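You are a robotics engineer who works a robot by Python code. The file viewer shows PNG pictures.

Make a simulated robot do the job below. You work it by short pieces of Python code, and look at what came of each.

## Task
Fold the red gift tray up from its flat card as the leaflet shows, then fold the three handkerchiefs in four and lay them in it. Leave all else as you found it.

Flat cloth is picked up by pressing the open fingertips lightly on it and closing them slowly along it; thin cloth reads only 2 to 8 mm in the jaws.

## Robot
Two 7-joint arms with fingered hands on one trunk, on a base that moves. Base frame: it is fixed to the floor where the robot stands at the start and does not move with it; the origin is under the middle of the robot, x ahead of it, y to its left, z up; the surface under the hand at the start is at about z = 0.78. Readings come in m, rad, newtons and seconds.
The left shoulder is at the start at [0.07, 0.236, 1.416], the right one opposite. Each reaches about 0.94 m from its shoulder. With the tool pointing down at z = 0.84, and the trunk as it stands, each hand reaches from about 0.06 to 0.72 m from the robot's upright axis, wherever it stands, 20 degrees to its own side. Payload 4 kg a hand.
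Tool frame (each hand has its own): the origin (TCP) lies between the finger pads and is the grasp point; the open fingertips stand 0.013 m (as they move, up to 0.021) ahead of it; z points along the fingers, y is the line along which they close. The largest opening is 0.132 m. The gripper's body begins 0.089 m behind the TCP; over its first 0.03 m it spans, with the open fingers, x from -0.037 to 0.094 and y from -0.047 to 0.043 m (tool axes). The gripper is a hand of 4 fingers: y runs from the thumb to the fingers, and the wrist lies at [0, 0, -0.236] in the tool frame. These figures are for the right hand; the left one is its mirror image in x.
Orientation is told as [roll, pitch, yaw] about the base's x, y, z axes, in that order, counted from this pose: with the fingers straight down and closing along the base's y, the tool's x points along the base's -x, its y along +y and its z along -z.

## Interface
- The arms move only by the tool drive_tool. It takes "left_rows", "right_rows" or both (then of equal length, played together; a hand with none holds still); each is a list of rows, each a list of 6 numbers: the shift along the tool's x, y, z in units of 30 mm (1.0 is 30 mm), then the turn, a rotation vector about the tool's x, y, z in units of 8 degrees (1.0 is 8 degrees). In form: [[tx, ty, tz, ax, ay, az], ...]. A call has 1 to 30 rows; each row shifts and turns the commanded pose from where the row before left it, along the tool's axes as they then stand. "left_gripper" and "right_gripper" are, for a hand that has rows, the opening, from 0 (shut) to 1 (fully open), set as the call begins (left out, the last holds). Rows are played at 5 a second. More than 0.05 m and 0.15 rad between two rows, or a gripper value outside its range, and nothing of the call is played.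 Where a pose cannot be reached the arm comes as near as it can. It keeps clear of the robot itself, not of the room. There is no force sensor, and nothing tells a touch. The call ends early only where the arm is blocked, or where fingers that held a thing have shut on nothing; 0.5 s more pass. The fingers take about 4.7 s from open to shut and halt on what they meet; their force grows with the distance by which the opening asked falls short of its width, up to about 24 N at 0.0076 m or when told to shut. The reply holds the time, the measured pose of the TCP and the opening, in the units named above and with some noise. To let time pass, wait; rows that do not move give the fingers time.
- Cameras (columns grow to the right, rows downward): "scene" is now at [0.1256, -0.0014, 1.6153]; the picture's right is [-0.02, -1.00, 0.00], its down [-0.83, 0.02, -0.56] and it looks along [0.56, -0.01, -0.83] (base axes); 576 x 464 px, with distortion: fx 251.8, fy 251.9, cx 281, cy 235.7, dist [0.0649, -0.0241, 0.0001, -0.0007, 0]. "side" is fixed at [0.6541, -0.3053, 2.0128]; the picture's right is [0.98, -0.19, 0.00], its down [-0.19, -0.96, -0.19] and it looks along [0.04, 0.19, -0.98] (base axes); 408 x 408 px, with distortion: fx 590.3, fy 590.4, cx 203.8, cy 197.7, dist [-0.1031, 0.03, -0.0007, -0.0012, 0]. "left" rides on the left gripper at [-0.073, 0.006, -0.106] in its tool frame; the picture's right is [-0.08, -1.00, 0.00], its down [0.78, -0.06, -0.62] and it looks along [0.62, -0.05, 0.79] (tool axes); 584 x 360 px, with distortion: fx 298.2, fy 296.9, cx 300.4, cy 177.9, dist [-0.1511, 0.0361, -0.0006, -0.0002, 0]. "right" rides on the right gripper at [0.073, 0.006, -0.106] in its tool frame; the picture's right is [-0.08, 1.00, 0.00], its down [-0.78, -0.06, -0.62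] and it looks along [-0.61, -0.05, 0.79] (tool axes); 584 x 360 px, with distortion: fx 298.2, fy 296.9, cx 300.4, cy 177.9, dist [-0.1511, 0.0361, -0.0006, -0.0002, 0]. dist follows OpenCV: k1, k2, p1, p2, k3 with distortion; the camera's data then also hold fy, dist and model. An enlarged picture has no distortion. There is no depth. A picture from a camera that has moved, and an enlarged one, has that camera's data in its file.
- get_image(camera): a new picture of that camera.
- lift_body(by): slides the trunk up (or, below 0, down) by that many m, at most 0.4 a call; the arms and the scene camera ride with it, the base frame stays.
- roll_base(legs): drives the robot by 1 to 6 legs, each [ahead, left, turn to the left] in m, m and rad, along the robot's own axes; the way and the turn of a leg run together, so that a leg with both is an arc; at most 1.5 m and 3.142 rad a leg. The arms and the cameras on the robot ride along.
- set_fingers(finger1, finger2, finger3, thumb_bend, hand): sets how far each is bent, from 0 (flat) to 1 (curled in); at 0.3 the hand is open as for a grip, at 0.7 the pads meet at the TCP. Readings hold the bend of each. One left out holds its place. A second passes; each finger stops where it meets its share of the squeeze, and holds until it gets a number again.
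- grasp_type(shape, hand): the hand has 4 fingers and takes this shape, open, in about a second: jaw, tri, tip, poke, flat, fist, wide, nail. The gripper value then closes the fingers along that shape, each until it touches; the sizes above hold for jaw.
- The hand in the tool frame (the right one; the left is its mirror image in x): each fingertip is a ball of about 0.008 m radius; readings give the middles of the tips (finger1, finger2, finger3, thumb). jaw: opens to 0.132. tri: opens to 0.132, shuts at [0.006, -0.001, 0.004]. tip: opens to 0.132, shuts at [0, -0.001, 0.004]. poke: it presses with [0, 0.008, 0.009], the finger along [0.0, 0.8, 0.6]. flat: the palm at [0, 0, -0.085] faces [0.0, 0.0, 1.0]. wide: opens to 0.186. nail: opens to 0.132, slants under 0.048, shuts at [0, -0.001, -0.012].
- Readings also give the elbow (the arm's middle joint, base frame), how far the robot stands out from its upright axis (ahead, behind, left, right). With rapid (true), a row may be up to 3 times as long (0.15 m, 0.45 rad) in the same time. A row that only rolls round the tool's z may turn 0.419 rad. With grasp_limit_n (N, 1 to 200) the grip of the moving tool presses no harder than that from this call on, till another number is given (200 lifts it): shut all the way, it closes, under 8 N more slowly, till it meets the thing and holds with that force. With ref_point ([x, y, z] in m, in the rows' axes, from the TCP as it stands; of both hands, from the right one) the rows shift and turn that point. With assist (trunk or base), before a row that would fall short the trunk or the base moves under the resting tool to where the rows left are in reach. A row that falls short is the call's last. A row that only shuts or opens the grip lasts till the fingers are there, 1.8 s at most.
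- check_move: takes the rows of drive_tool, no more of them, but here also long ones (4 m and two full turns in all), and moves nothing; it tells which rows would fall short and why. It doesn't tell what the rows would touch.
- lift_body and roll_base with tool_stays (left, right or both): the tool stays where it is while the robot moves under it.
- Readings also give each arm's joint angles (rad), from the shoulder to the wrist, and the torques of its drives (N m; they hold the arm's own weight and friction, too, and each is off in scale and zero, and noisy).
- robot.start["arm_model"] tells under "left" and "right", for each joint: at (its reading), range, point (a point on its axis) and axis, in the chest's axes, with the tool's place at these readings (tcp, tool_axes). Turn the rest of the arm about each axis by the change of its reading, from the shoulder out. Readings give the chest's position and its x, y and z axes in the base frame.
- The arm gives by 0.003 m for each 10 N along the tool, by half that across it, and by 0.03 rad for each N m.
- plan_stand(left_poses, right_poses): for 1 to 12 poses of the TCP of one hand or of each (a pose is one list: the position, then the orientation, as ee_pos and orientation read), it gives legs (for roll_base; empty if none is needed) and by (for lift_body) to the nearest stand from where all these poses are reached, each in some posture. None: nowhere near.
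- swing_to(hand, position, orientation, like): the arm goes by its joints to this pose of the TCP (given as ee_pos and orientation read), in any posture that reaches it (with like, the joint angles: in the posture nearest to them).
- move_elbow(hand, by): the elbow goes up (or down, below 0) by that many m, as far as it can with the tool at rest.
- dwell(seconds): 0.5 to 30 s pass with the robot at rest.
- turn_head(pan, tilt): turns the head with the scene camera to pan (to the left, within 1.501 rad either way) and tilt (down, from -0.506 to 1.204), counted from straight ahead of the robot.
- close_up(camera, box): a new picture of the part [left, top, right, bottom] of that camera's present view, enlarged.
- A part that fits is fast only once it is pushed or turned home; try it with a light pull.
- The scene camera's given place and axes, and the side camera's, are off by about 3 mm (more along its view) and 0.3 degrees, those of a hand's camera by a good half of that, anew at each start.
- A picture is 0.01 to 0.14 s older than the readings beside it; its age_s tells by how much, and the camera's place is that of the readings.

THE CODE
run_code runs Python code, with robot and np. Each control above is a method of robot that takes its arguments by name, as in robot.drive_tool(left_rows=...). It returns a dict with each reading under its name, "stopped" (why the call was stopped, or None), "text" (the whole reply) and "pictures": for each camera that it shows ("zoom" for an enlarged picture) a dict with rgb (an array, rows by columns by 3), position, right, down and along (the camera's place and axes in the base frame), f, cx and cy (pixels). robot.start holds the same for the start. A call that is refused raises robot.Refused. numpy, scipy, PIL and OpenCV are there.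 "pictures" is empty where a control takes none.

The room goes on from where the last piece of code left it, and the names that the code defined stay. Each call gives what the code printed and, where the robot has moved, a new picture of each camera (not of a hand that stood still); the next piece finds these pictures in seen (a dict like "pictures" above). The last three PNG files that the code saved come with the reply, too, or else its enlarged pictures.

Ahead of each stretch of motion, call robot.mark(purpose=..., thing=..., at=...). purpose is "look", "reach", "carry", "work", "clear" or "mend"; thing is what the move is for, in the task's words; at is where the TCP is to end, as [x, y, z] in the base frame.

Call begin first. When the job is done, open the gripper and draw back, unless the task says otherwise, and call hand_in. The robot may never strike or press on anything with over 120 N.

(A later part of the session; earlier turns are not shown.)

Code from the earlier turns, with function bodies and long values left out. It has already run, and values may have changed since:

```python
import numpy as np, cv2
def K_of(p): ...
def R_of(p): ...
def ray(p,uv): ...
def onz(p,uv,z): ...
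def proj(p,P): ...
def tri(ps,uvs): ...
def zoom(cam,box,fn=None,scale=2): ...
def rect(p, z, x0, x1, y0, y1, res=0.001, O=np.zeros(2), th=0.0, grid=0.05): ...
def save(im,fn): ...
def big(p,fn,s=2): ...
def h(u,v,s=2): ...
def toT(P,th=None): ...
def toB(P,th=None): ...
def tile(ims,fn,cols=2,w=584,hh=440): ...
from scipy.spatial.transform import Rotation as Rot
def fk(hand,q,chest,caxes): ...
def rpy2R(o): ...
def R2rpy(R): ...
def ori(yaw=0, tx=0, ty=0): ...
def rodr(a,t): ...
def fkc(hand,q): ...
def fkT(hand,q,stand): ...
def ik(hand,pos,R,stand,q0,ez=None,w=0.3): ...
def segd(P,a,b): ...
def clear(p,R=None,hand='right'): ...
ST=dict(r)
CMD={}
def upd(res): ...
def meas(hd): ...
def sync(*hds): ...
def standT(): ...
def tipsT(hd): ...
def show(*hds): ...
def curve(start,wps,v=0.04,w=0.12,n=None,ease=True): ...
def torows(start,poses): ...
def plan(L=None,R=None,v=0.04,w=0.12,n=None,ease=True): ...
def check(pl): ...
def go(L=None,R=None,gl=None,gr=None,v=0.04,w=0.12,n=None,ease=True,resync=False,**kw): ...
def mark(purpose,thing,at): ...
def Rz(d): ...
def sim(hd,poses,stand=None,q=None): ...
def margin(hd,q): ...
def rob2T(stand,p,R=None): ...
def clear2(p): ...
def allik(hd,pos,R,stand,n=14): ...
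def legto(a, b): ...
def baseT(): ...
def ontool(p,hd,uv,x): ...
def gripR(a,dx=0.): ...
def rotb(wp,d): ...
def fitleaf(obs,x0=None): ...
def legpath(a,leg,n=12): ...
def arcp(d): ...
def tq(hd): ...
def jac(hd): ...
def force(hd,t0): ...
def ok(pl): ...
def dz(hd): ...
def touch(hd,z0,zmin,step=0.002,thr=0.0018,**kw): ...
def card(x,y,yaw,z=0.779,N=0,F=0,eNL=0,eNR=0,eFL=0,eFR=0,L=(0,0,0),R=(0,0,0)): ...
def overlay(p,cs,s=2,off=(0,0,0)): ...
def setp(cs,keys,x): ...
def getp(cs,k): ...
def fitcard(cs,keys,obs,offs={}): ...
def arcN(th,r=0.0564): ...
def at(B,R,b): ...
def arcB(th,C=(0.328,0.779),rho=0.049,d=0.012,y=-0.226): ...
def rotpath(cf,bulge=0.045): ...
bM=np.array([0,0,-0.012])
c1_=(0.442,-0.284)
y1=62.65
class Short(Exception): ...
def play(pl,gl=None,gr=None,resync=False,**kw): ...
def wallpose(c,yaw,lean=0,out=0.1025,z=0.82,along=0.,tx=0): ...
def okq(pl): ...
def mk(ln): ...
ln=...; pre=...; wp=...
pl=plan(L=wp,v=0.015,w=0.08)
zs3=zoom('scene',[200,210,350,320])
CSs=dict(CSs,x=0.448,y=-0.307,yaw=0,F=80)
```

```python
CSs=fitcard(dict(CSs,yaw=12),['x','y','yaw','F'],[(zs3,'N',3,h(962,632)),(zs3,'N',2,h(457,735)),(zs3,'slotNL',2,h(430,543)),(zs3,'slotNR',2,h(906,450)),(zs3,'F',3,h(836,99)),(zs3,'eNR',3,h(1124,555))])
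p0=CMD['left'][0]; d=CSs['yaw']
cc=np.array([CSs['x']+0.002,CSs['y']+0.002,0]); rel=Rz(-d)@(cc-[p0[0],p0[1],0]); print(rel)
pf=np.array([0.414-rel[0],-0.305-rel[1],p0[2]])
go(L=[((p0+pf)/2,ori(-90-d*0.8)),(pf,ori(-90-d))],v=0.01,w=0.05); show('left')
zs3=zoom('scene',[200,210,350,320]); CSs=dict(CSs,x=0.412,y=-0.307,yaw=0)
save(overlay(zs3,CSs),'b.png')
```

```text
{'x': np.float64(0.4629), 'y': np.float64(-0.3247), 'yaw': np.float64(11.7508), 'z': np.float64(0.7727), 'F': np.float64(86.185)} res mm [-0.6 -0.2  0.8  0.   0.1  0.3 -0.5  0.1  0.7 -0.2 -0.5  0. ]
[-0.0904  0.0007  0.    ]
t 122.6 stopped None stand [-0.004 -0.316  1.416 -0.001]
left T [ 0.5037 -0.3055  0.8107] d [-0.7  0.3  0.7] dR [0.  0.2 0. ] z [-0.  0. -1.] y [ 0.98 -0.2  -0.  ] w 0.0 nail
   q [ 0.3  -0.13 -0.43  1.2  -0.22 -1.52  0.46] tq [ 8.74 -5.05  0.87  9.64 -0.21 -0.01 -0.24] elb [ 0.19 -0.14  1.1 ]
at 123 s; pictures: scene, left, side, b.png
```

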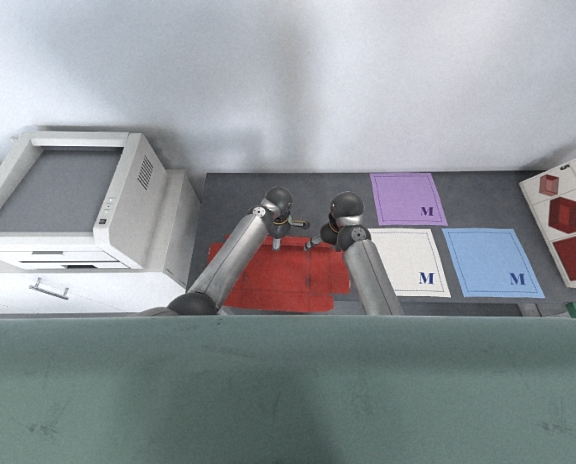

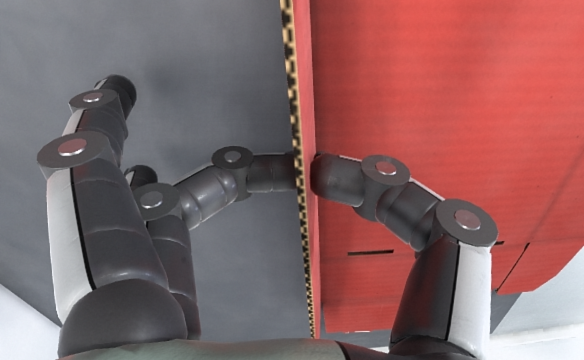

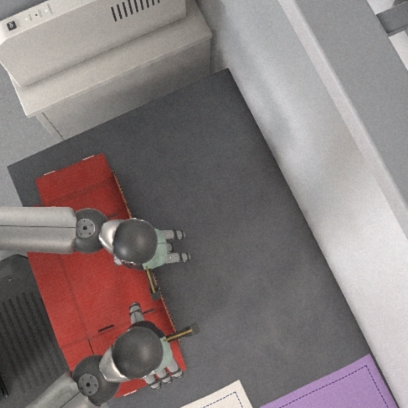

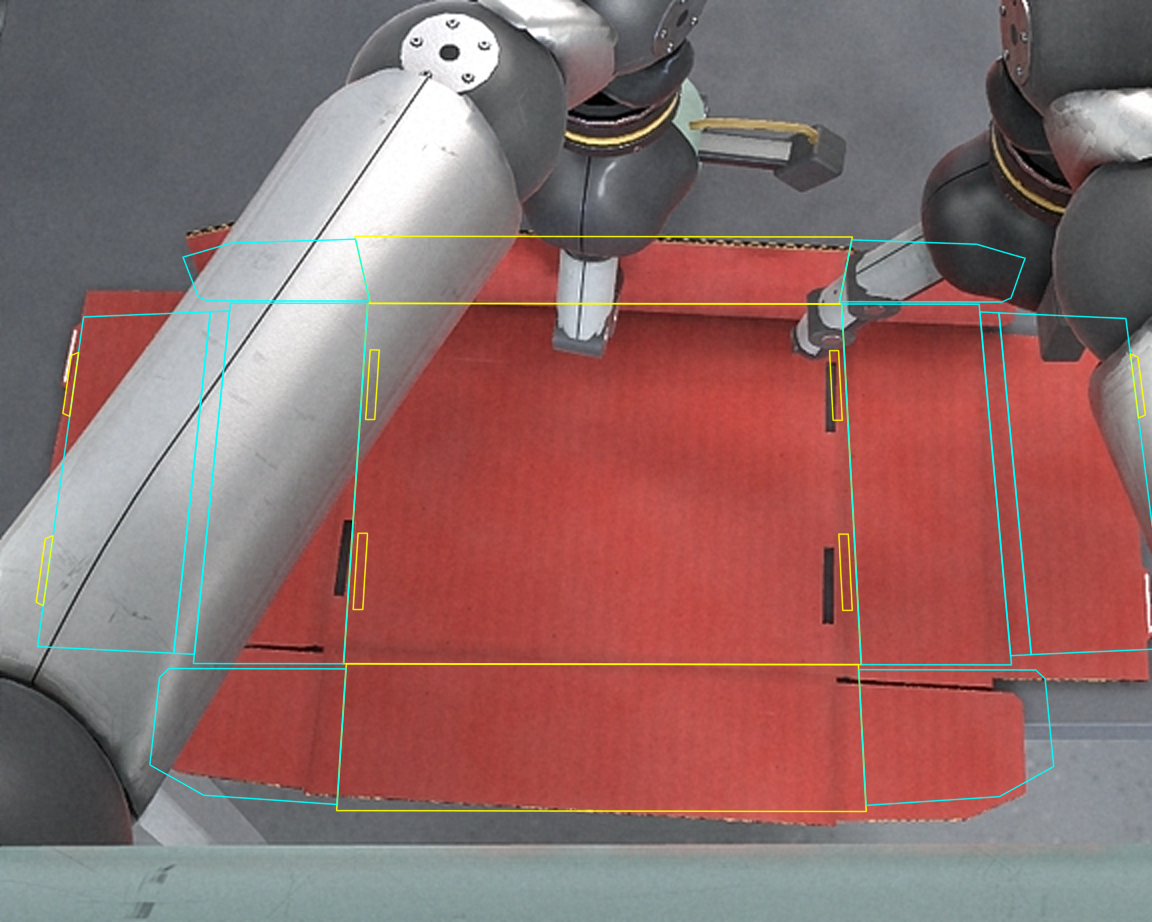

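```python
mark('clear','red gift tray',CMD['left'][0]+[0,0,0.05])
go(L=[(None,None)],gl=0.34,n=3,grasp_limit_n=200); print(ST['left_fingertips'],ST['left_gripper_width'])
bT=np.array([0,-0.0315,-0.0122])
Rl=ori(-93,-30,12)
L=[(CMD['left'][0]+[0.004,0.005,0.04],None),((0.44,-0.25,0.865),ori(-95,-8,4)),at((0.29,-0.226,0.84),ori(-93,-22,10),bT),at((0.243,-0.226,0.80),Rl,bT)]
R=[((0.44,-0.47,0.865),None),((0.44,-0.44,0.86),None),((0.438,-0.37,0.83),ori(-183)),((0.437,-0.36,0.80),ori(-183))]
pl=plan(L=L,R=R,v=0.035); print(len(pl['left']),okq(pl))
for x in sim('left',pl['left'])[::3]: print(np.round(x[0],2),np.round(x[3][3],2))
mark('reach','red gift tray',L[-1][0]); play(pl); show()
zs3=zoom('scene',[200,210,350,320]); CSs=dict(CSs,x=0.4115,y=-0.3015,yaw=-3.3,F=70)
save(overlay(zs3,CSs),'b.png'); zl3=zoom('left',[0,0,584,360]); save(overlay(zl3,dict(CSs,x=0.4135,y=-0.2985,z=0.779)),'a.png')
```

```text
[[-0.023, 0.1018, -0.0108], [0.0, 0.0302, -0.0104], [0.0224, 0.1008, -0.0111], [0.0001, -0.0312, -0.0131]] 0.0429
10 (True, '')
[ 0.3  -0.13 -0.41  1.25 -0.22 -1.57  0.45] [ 0.19 -0.14  1.1 ]
[-0.01 -0.02 -0.35  1.74 -0.23 -1.6   0.48] [ 0.09 -0.1   1.07]
[-0.35  0.31 -0.53  2.05 -0.04 -1.24  0.59] [-0.02  0.01  1.09]
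[-0.52  0.46 -0.76  1.99  0.42 -0.75  0.42] [-0.08  0.05  1.13]
t 128.0 stopped None stand [-0.005 -0.314  1.416 -0.001]
left T [ 0.2757 -0.2286  0.8055] d [-0.5 -0.2 -0.1] dR [-0.  0. -0.] z [ 0.5  -0.2  -0.85] y [0.86 0.   0.51] w 0.0429 nail
   q [-0.31  0.62 -1.05  1.99  0.55 -0.8   0.61] tq [-0.19  1.69  0.95 10.95  0.32  0.61 -0.12] elb [-0.01  0.1   1.13]
right T [ 0.4378 -0.3596  0.8003] d [0.8 0.4 0.3] dR [-0.1  0.   0.2] z [-0. -0. -1.] y [-0.05 -1.    0.  ] w 0.1314 jaw
   q [ 0.08 -0.04 -0.51  1.47  0.21 -1.56  1.92] tq [ 9.49 -5.4  -0.11  8.12  0.05 -0.07  0.  ] elb [ 0.12 -0.52  1.07]
at 128 s; pictures: scene, right, left, side, b.png, a.png
```

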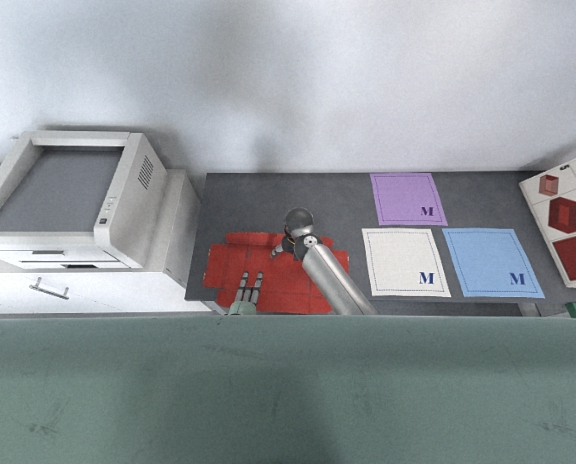

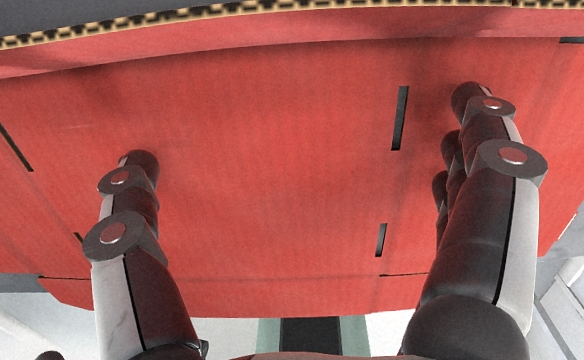

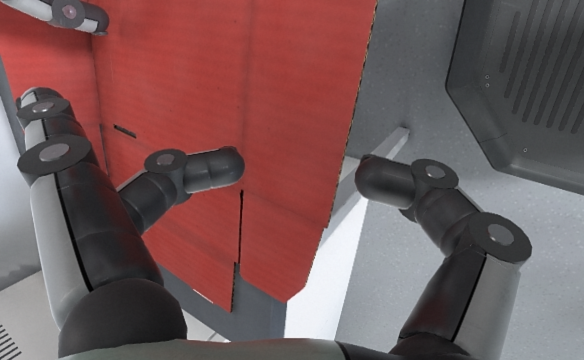

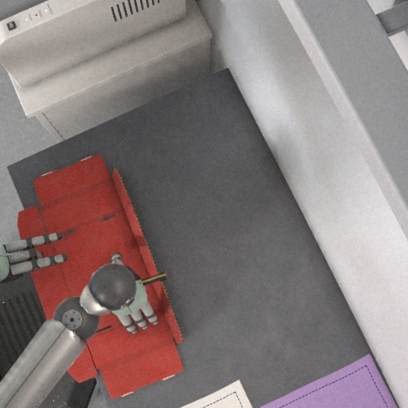

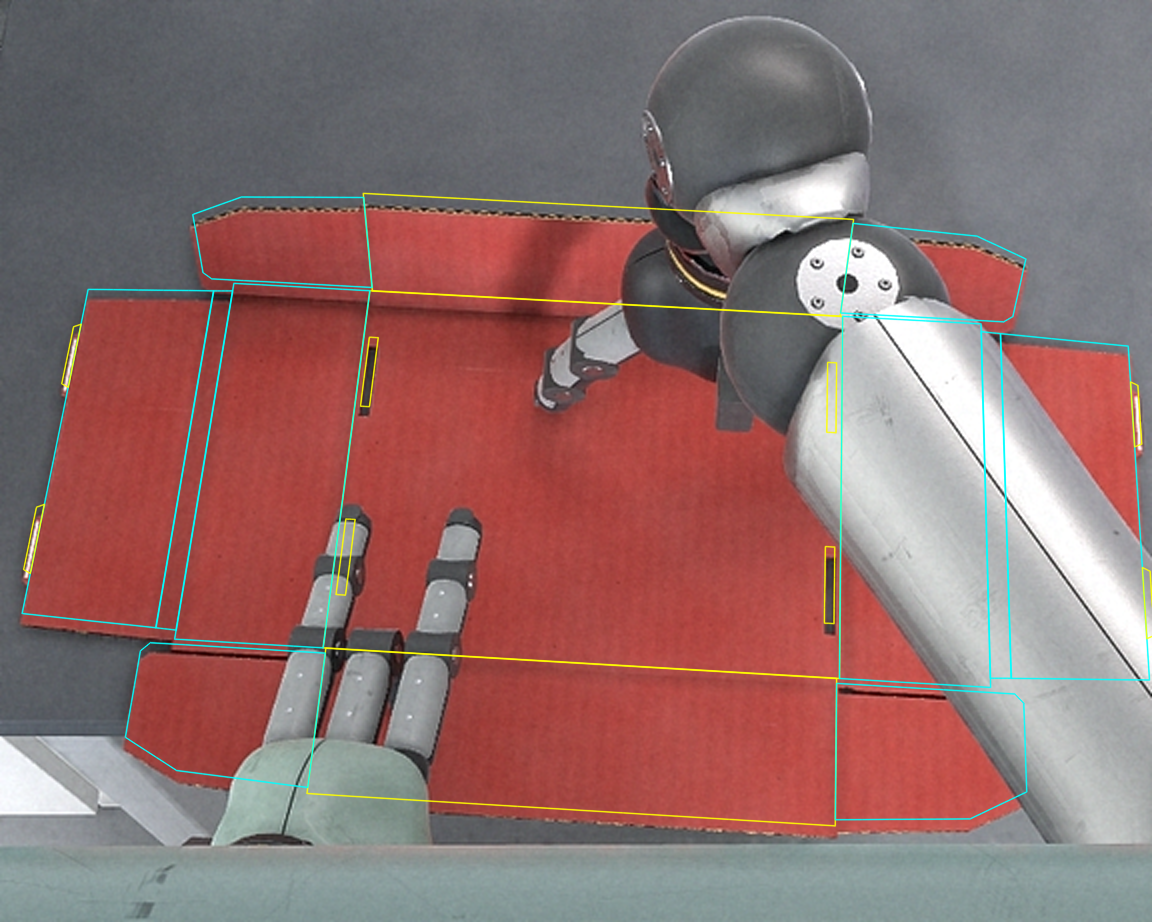

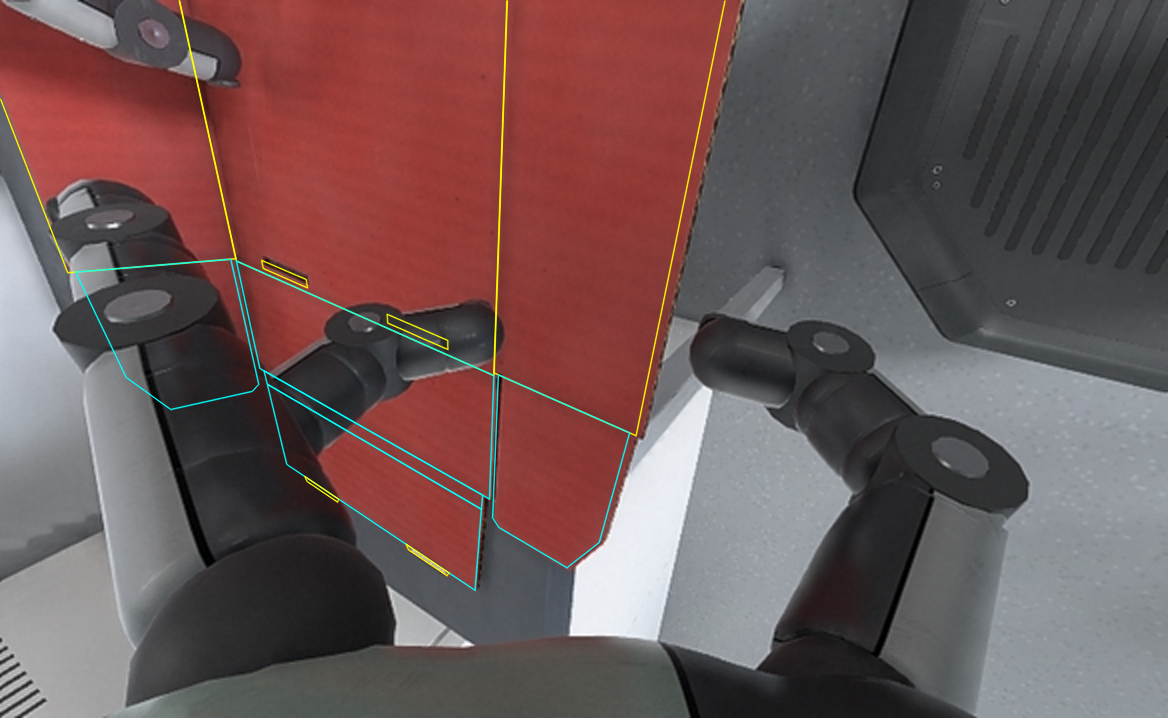

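```python
Cn=(0.3305,0.779)
mark('work','red gift tray',at(arcB(140,C=Cn),ori(-93,-12,3),bT)[0])
go(L=[at((0.246,-0.226,0.772),Rl,bT),at((0.254,-0.226,0.764),Rl,bT),at((0.281,-0.226,0.764),Rl,bT)],R=[((0.430,-0.358,0.795),None),((0.429,-0.358,0.7805),None),(None,None)],n=7); show('right')
wp=[at(arcB(a,C=(Cn[0]+0.005*min(1,a/110),Cn[1]),rho=0.05),ori(-93,-l,k),bT) for a,l,k in[(10,30,12),(25,29,11),(40,27,10),(55,24,8),(70,21,7),(85,18,5),(100,15,4),(115,12,3),(130,12,3),(142,12,3)]]
go(L=wp,v=0.009,w=0.06); show()
zs3=zoom('scene',[200,210,350,320]); save(overlay(zs3,dict(CSs,N=140)),'b.png'); zl3=zoom('left',[0,0,584,360]); save(overlay(zl3,dict(CSs,x=0.4135,y=-0.2985,z=0.779,N=140)),'a.png')
```

```text
t 130.6 stopped None stand [-0.008 -0.315  1.416 -0.001]
right T [ 0.4314 -0.3583  0.7895] d [ 2.4 -0.3  9. ] dR [-0.4 -0.3 -0.2] z [ 0.   -0.01 -1.  ] y [-0.06 -1.    0.01] w 0.1317 jaw
   q [ 0.07 -0.04 -0.52  1.44  0.23 -1.52  1.93] tq [ 3.21 -3.38 -1.08  1.3  -0.13  0.58  0.  ] elb [ 0.11 -0.52  1.07]
t 134.3 stopped None stand [-0.009 -0.315  1.416 -0.001]
left T [ 0.3975 -0.2281  0.8172] d [-3.3 -0.   3.3] dR [ 0.2  0.2 -0.1] z [ 0.2  -0.05 -0.98] y [ 0.98 -0.05  0.21] w 0.0438 nail
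   q [-0.14  0.18 -0.48  1.8  -0.19 -1.39  0.65] tq [ 6.4  -1.35  4.07 10.11  0.47  1.44 -0.24] elb [ 0.04 -0.03  1.07]
right T [ 0.4325 -0.357   0.79  ] d [3.5 1.  9.5] dR [-0.5 -0.4 -0.7] z [ 0.01 -0.01 -1.  ] y [-0.07 -1.    0.01] w 0.1319 jaw
   q [ 0.08 -0.04 -0.53  1.44  0.23 -1.52  1.93] tq [ 1.13 -2.05 -1.13  0.52 -0.31 -0.5  -0.24] elb [ 0.12 -0.52  1.07]
at 134 s; pictures: scene, right, left, side, b.png, a.png
```

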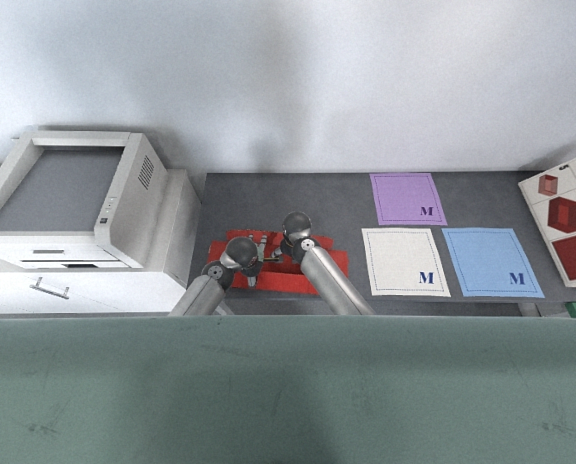

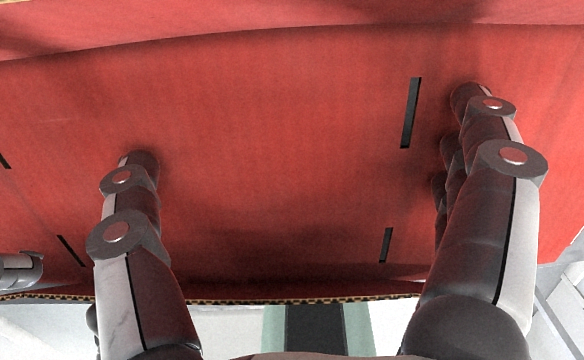

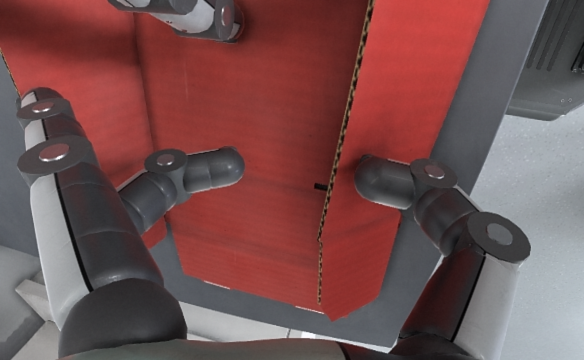

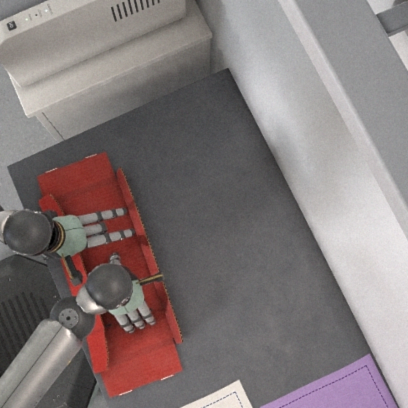

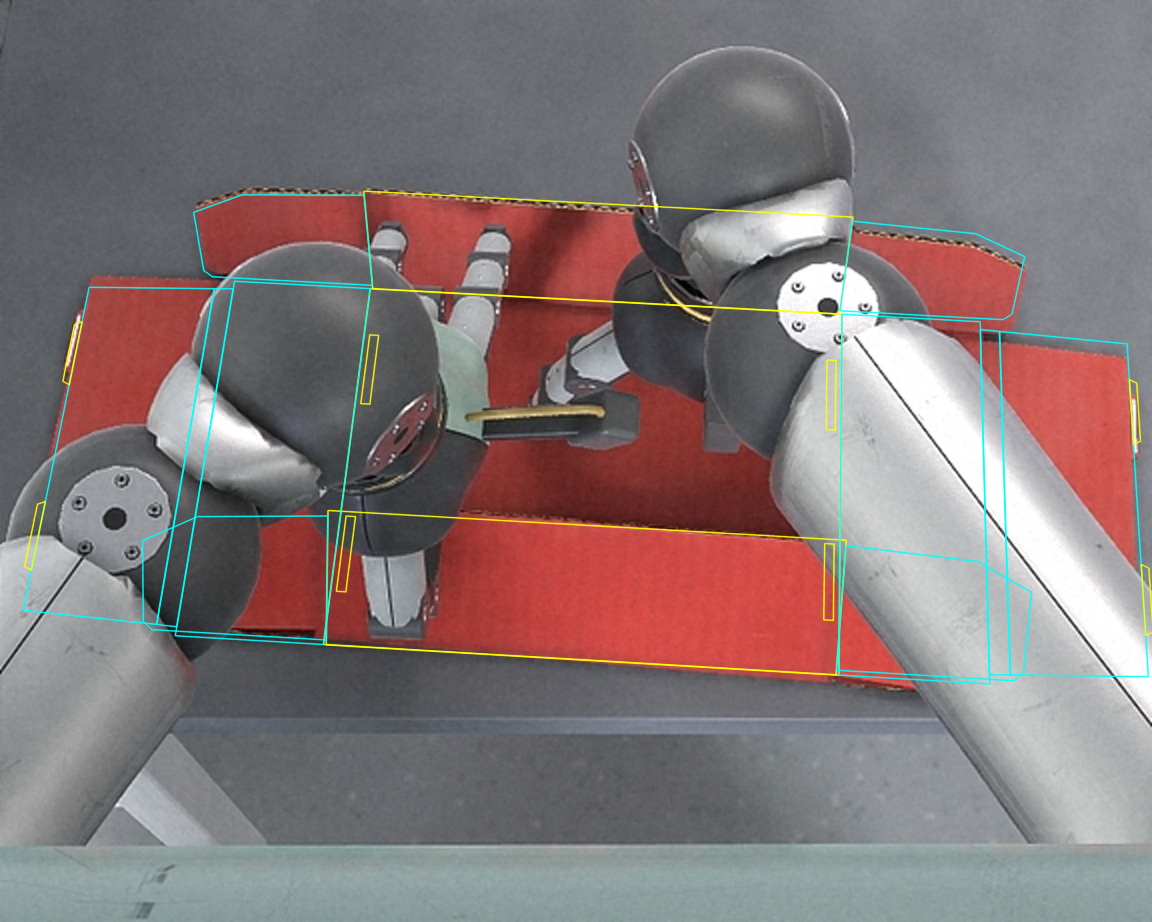

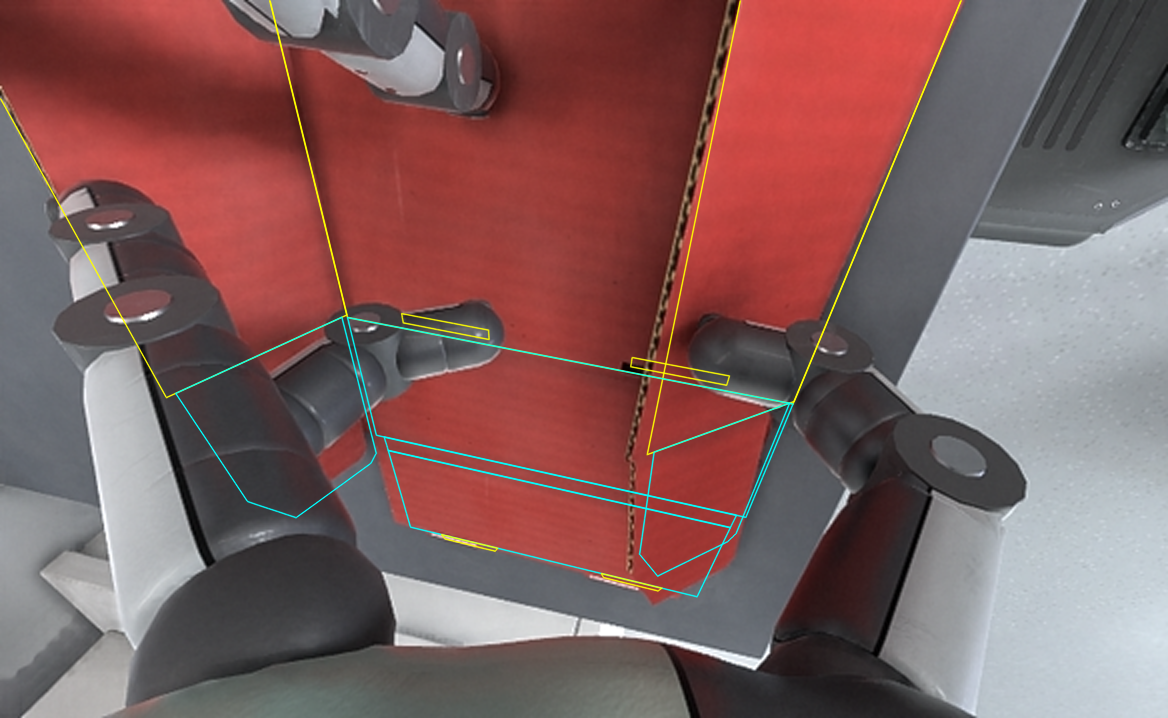

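```python
upd(robot.dwell(seconds=2.0))
wp=[at(arcB(a,C=(0.334,0.779),rho=0.05),ori(-93,-l,k),bT) for a,l,k in[(120,12,3),(100,12,3),(80,12,3),(62,12,3)]]
go(L=wp,v=0.013); show('left')
zs3=zoom('scene',[200,210,350,320]); save(overlay(zs3,dict(CSs,N=72,yaw=-4.2,x=0.411)),'b.png'); zl3=zoom('left',[0,0,584,360]); save(overlay(zl3,dict(CSs,x=0.4135,y=-0.2985,z=0.779,N=72,yaw=-4.2)),'a.png')
```

```text
t 138.2 stopped None stand [-0.007 -0.315  1.416 -0.001]
left T [ 0.333  -0.227   0.8123] d [-0.3  1.1  0.1] dR [ 0.  -0.2 -0.1] z [ 0.21 -0.05 -0.98] y [ 0.98 -0.05  0.21] w 0.0429 nail
   q [-0.23  0.33 -0.64  1.93 -0.09 -1.35  0.74] tq [ 1.73  0.15  1.62 11.45  0.29  0.34 -0.06] elb [0.01 0.02 1.08]
at 138 s; pictures: scene, left, side, b.png, a.png
```

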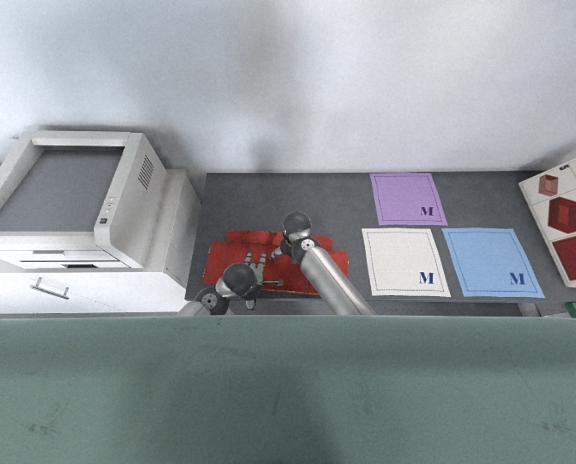

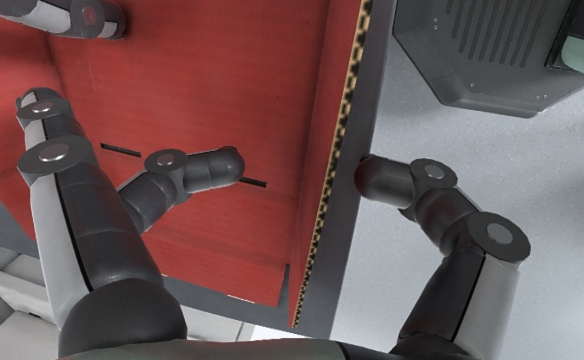

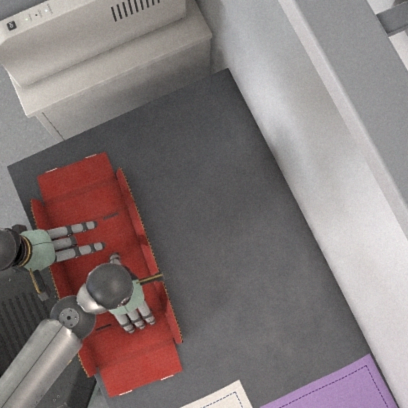

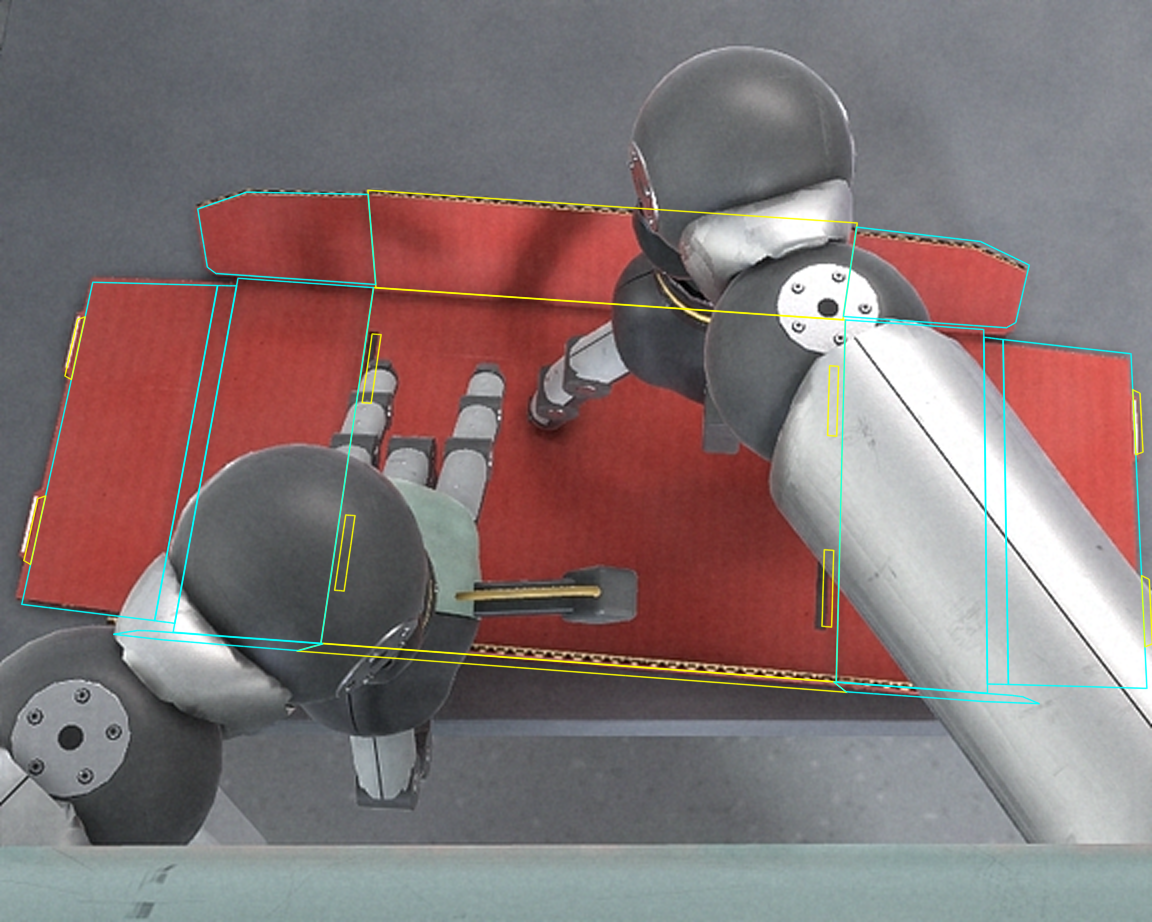

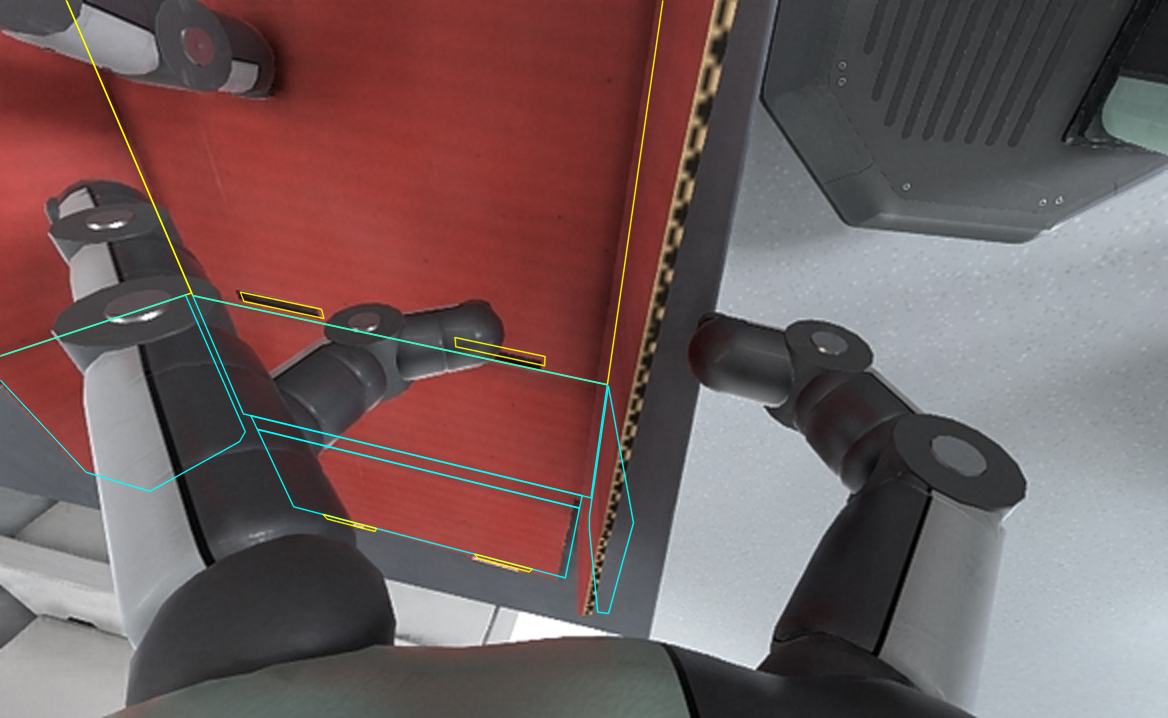

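```python
def npose(c,yaw,dyaw=0.,lean=10,z=0.822):
    Z=Rz(yaw); return at(np.array([c[0],c[1],z])+Z@np.array([-0.0965,0.070,0]),Rz(dyaw)@Z@ori(-90,-lean),bM)
P1=npose((0.4135,-0.2985),-4.2)
wp=[npose(c,y,d,l) for c,y,d,l in[((0.435,-0.30),5,4,8),((0.455,-0.305),22,8,6),((0.46,-0.31),38,9,5),((0.458,-0.31),50,9,5)]]
Rw=[((0.435,-0.36,0.83),None),((0.47,-0.385,0.875),ori(-170)),((0.57,-0.42,0.875),ori(-135))]
print(okq(plan(L=[P1]+wp,R=Rw,v=0.02)))
mark('reach','red gift tray',P1[0])
go(L=[P1],R=Rw[:2],gl=0.0,n=8,grasp_limit_n=12); show(); print(ST['left_fingertips'])
```

```text
(True, '')
t 141.3 stopped None stand [-0.005 -0.315  1.416 -0.001]
left T [ 0.324  -0.2214  0.8103] d [-0.5  0.4  0.1] dR [ 0.2 -0.1 -0.1] z [ 0.17 -0.01 -0.98] y [ 0.98 -0.08  0.18] w 0.0 nail
   q [-0.22  0.34 -0.66  1.93 -0.09 -1.4   0.75] tq [ 1.73  0.33  2.12 11.68  0.09  0.31 -0.13] elb [0.01 0.02 1.09]
right T [ 0.4706 -0.386   0.8755] d [ 0.6 -1.   0.5] dR [ 0.2 -0.3 -0.4] z [ 0.  0. -1.] y [ 0.17 -0.99 -0.  ] w 0.1319 jaw
   q [ 0.13 -0.04 -0.42  1.62  0.13 -1.75  1.7 ] tq [11.08 -5.01 -0.03  7.93  0.04  0.01  0.01] elb [ 0.14 -0.53  1.08]
[[-0.0234, 0.0838, 0.0031], [0.0003, 0.0045, -0.0108], [0.023, 0.0867, -0.0004], [-0.0001, -0.0108, -0.013]]
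at 141 s; pictures: scene, right, left, side
```

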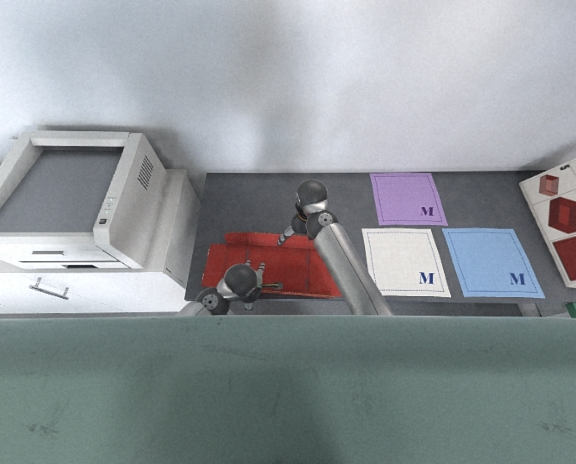

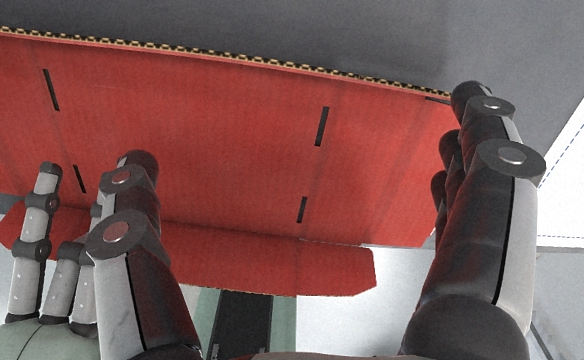

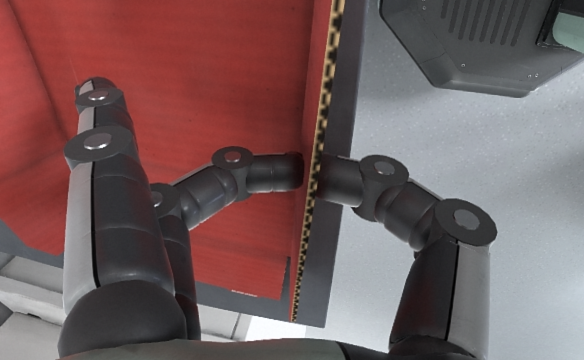

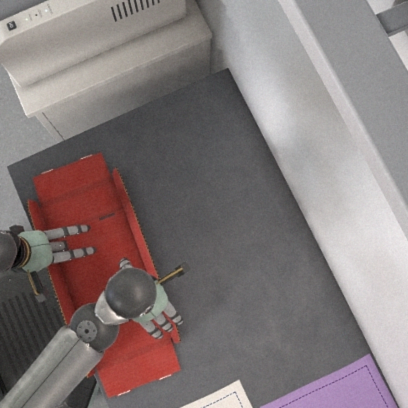

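```python
g=robot.get_image(camera='scene'); print({k:v for k,v in g.items() if k in('clock','left_ee_pos','right_ee_pos','left_gripper_width','right_gripper_width')})
show(); print(CMD['left'][0],CMD['right'][0])
print([np.round(w[0],3) for w in wp])
```

```text
{}
t 141.3 stopped None stand [-0.005 -0.315  1.416 -0.001]
left T [ 0.324  -0.2214  0.8103] d [-0.5  0.4  0.1] dR [ 0.2 -0.1 -0.1] z [ 0.17 -0.01 -0.98] y [ 0.98 -0.08  0.18] w 0.0 nail
   q [-0.22  0.34 -0.66  1.93 -0.09 -1.4   0.75] tq [ 1.73  0.33  2.12 11.68  0.09  0.31 -0.13] elb [0.01 0.02 1.09]
right T [ 0.4706 -0.386   0.8755] d [ 0.6 -1.   0.5] dR [ 0.2 -0.3 -0.4] z [ 0.  0. -1.] y [ 0.17 -0.99 -0.  ] w 0.1319 jaw
   q [ 0.13 -0.04 -0.42  1.62  0.13 -1.75  1.7 ] tq [11.08 -5.01 -0.03  7.93  0.04  0.01  0.01] elb [ 0.14 -0.53  1.08]
[ 0.3245 -0.2218  0.8102] [ 0.47  -0.385  0.875]
[array([ 0.334, -0.238,  0.81 ]), array([ 0.34 , -0.276,  0.81 ]), array([ 0.342, -0.313,  0.81 ]), array([ 0.343, -0.338,  0.81 ])]
at 141 s; pictures: none, as the robot has not moved
```

```python
mark('carry','red gift tray',wp[-1][0])
go(L=wp,R=[((0.53,-0.41,0.875),ori(-155)),((0.56,-0.41,0.875),ori(-135))],v=0.015,w=0.08); show()
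zs3=zoom('scene',[200,195,360,323]); CSs=dict(x=0.456,y=-0.312,yaw=50,z=0.7727,N=80,F=70)
save(overlay(zs3,CSs),'b.png')
zd3=zoom('side',[0,150,250,400]); save(overlay(zd3,dict(CSs,x=0.457,y=-0.307,z=0.775)),'a.png')
```

```text
t 145.4 stopped None stand [-0.004 -0.316  1.416 -0.001]
left T [ 0.3428 -0.3384  0.8097] d [-0.  -0.3 -0.3] dR [ 0.2 -0.1 -0.3] z [ 0.05  0.08 -1.  ] y [0.52 0.85 0.09] w 0.0 nail
   q [ 0.09  0.07 -1.01  1.59  0.48 -1.62  1.55] tq [ 3.62 -4.86  1.52 10.3   0.14  0.04  0.05] elb [ 0.11 -0.08  1.07]
right T [ 0.5613 -0.4104  0.8753] d [ 1.3 -0.4  0.3] dR [ 0.2  0.  -0.1] z [-0.  0. -1.] y [ 0.71 -0.71 -0.  ] w 0.1319 jaw
   q [ 0.36 -0.1  -0.22  1.31 -0.15 -1.68  1.18] tq [16.06 -4.89 -0.64  7.66  0.1  -0.02  0.05] elb [ 0.21 -0.51  1.1 ]
at 145 s; pictures: scene, right, left, side, b.png, a.png
```

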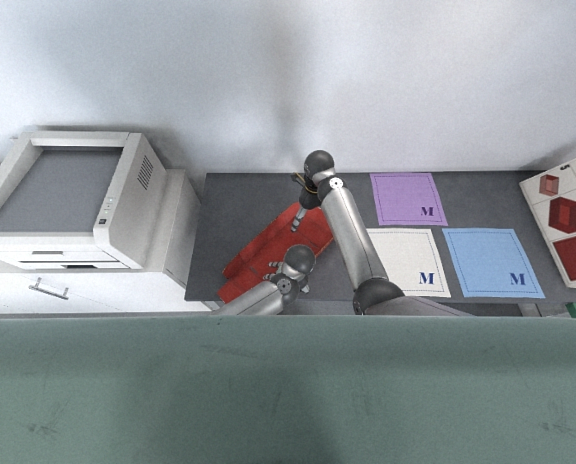

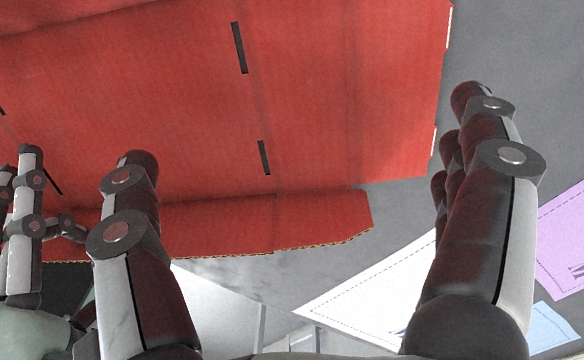

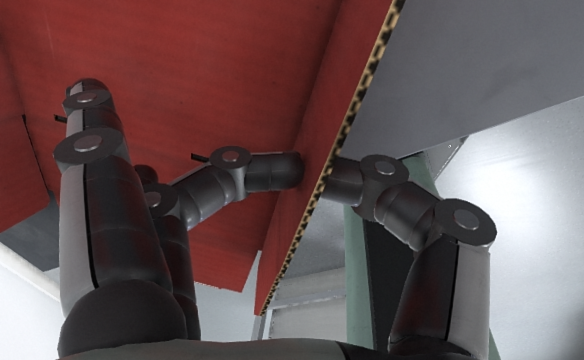

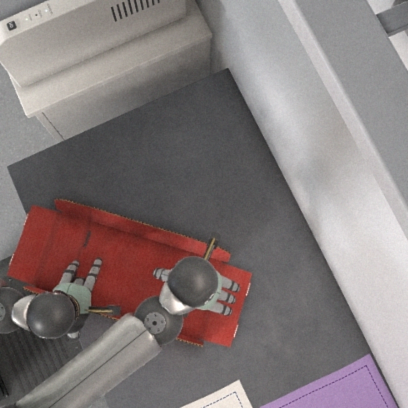

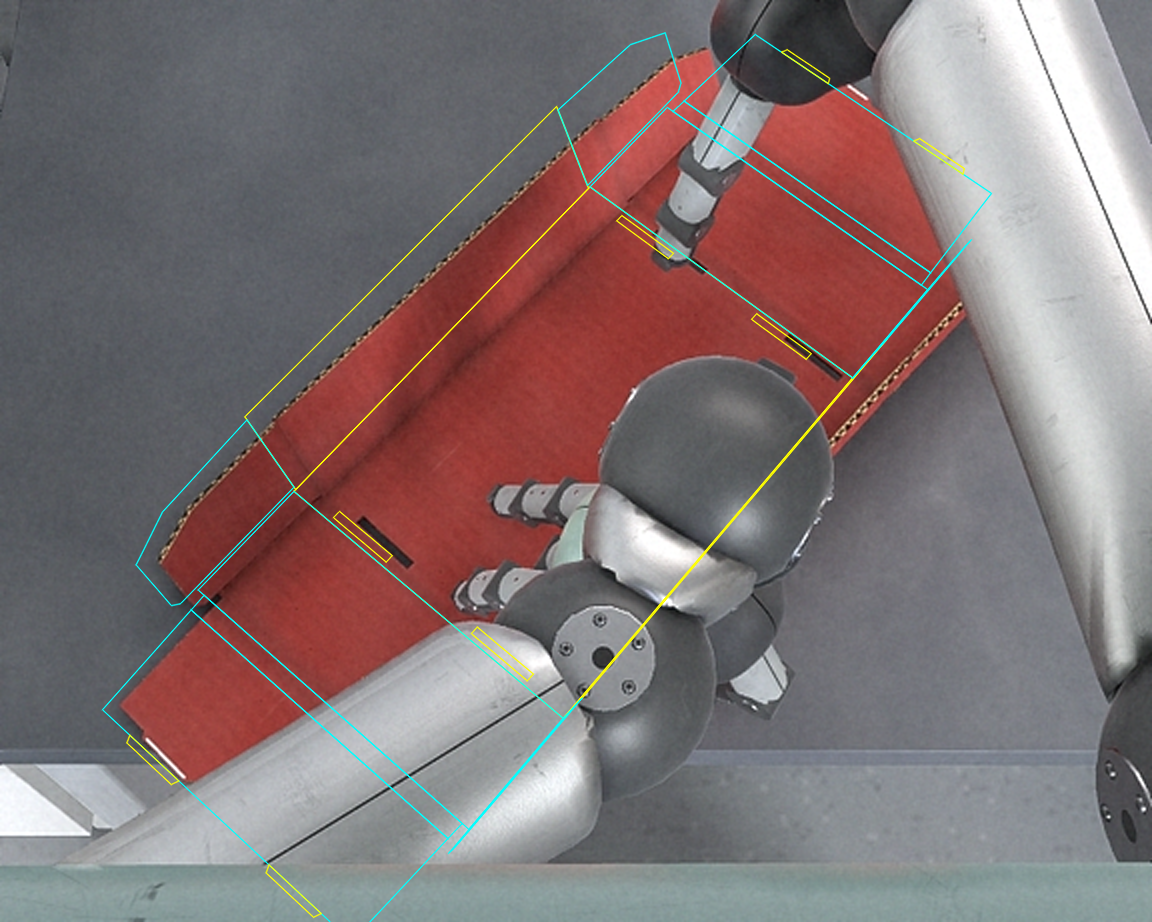

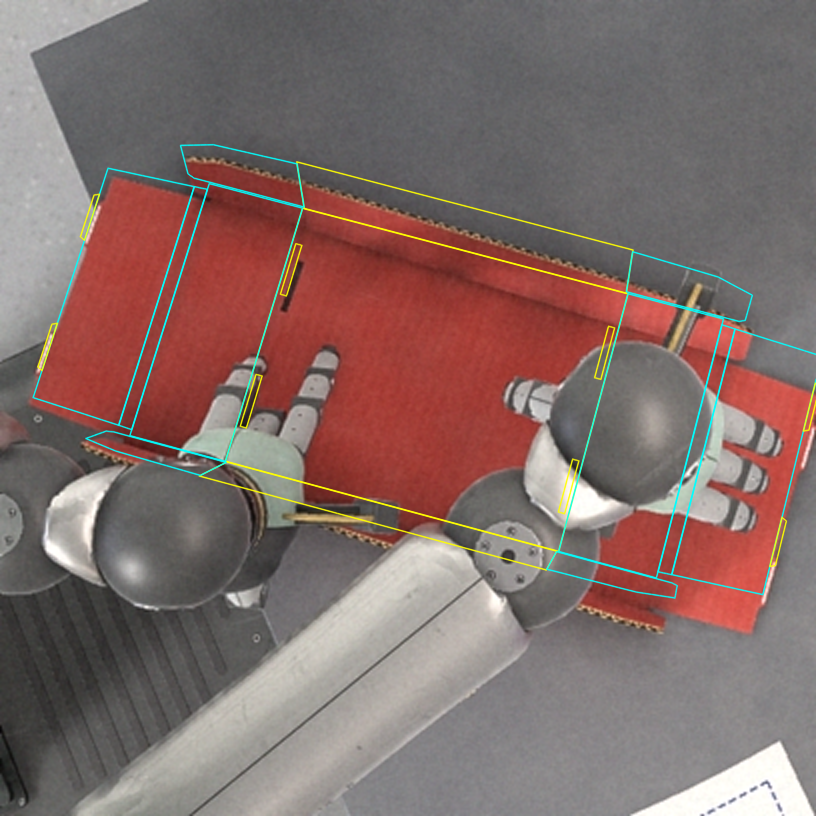

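```python
CSs=fitcard(dict(CSs,yaw=48),['x','y','yaw','F'],[(zs3,'Li',2,h(121,706)),(zs3,'slotFL',3,h(405,568)),(zs3,'slotFL',1,h(363,516)),(zs3,'slotNR',1,h(838,380)),(zs3,'eFL',3,h(160,559))])
CSd=fitcard(dict(CSs,z=0.775),['x','y','yaw'],[(zd3,'Li',2,h(112,177)),(zd3,'Li',3,h(27,402)),(zd3,'Ri',3,h(750,633)),(zd3,'slotFL',3,h(281,311))])
CA=dict(CSs,x=CSs['x']+0.002,y=CSs['y']+0.002,z=0.779)
def cw(cs,p): return Rz(cs['yaw'])@np.array(p,float)+np.array([cs['x'],cs['y'],0])
Ph=cw(CA,(0.0,-0.083,0)); print(Ph)
mark('reach','red gift tray',Ph+[0,0,0.79])
go(L=[(None,None)],R=[(Ph+[0.005,-0.005,0.835],ori(-180+CA['yaw']))],gl=0.34,n=5,grasp_limit_n=200)
go(R=[(Ph+[0,0,0.795],None),(Ph+[0,0,0.7825],None)],L=[(CMD['left'][0]+[-0.004,-0.003,0.045],None)],n=5); show()
zr3=zoom('right',[0,0,584,360]); save(overlay(zr3,dict(CA,N=77,z=0.7765)),'a.png')
zs3=zoom('scene',[200,195,360,323]); save(overlay(zs3,dict(CSs,N=77)),'b.png')
zl3=zoom('left',[0,0,584,360]); save(overlay(zl3,dict(CA,N=77)),'c.png')
```

```text
{'x': np.float64(0.449), 'y': np.float64(-0.3255), 'yaw': np.float64(47.6225), 'z': np.float64(0.7727), 'N': np.int64(80), 'F': np.float64(69.3938)} res mm [-0.5 -0.6  1.5 -0.   0.2 -0.4 -0.4  0.1 -0.8  0.9]
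{'x': np.float64(0.4485), 'y': np.float64(-0.3196), 'yaw': np.float64(47.5494), 'z': np.float64(0.775), 'N': np.int64(80), 'F': np.float64(69.3938)} res mm [ 0.5 -0.4  0.8  0.8 -0.3  0.1 -1.  -0.5]
[ 0.5123 -0.3795  0.    ]
t 149.1 stopped None stand [-0.007 -0.316  1.416 -0.001]
left T [ 0.3388 -0.3413  0.8548] d [-0.1 -0.2 -0.2] dR [ 0.2 -0.1 -0.2] z [ 0.05  0.08 -1.  ] y [0.52 0.85 0.09] w 0.0426 nail
   q [ 0.14  0.1  -1.06  1.71  0.5  -1.76  1.59] tq [ 5.06 -5.69  2.52 11.19  0.02  0.12 -0.15] elb [ 0.12 -0.07  1.07]
right T [ 0.5148 -0.3789  0.789 ] d [2.4 0.6 6.5] dR [-0.2 -0.2 -0.4] z [ 0. -0. -1.] y [ 0.73 -0.68  0.  ] w 0.1302 jaw
   q [ 0.28 -0.08 -0.35  1.18 -0.2  -1.46  1.3 ] tq [10.02 -3.68  0.23  3.58  0.16  0.8  -0.06] elb [ 0.19 -0.51  1.09]
at 149 s; pictures: scene, right, left, side, a.png, b.png, c.png
```

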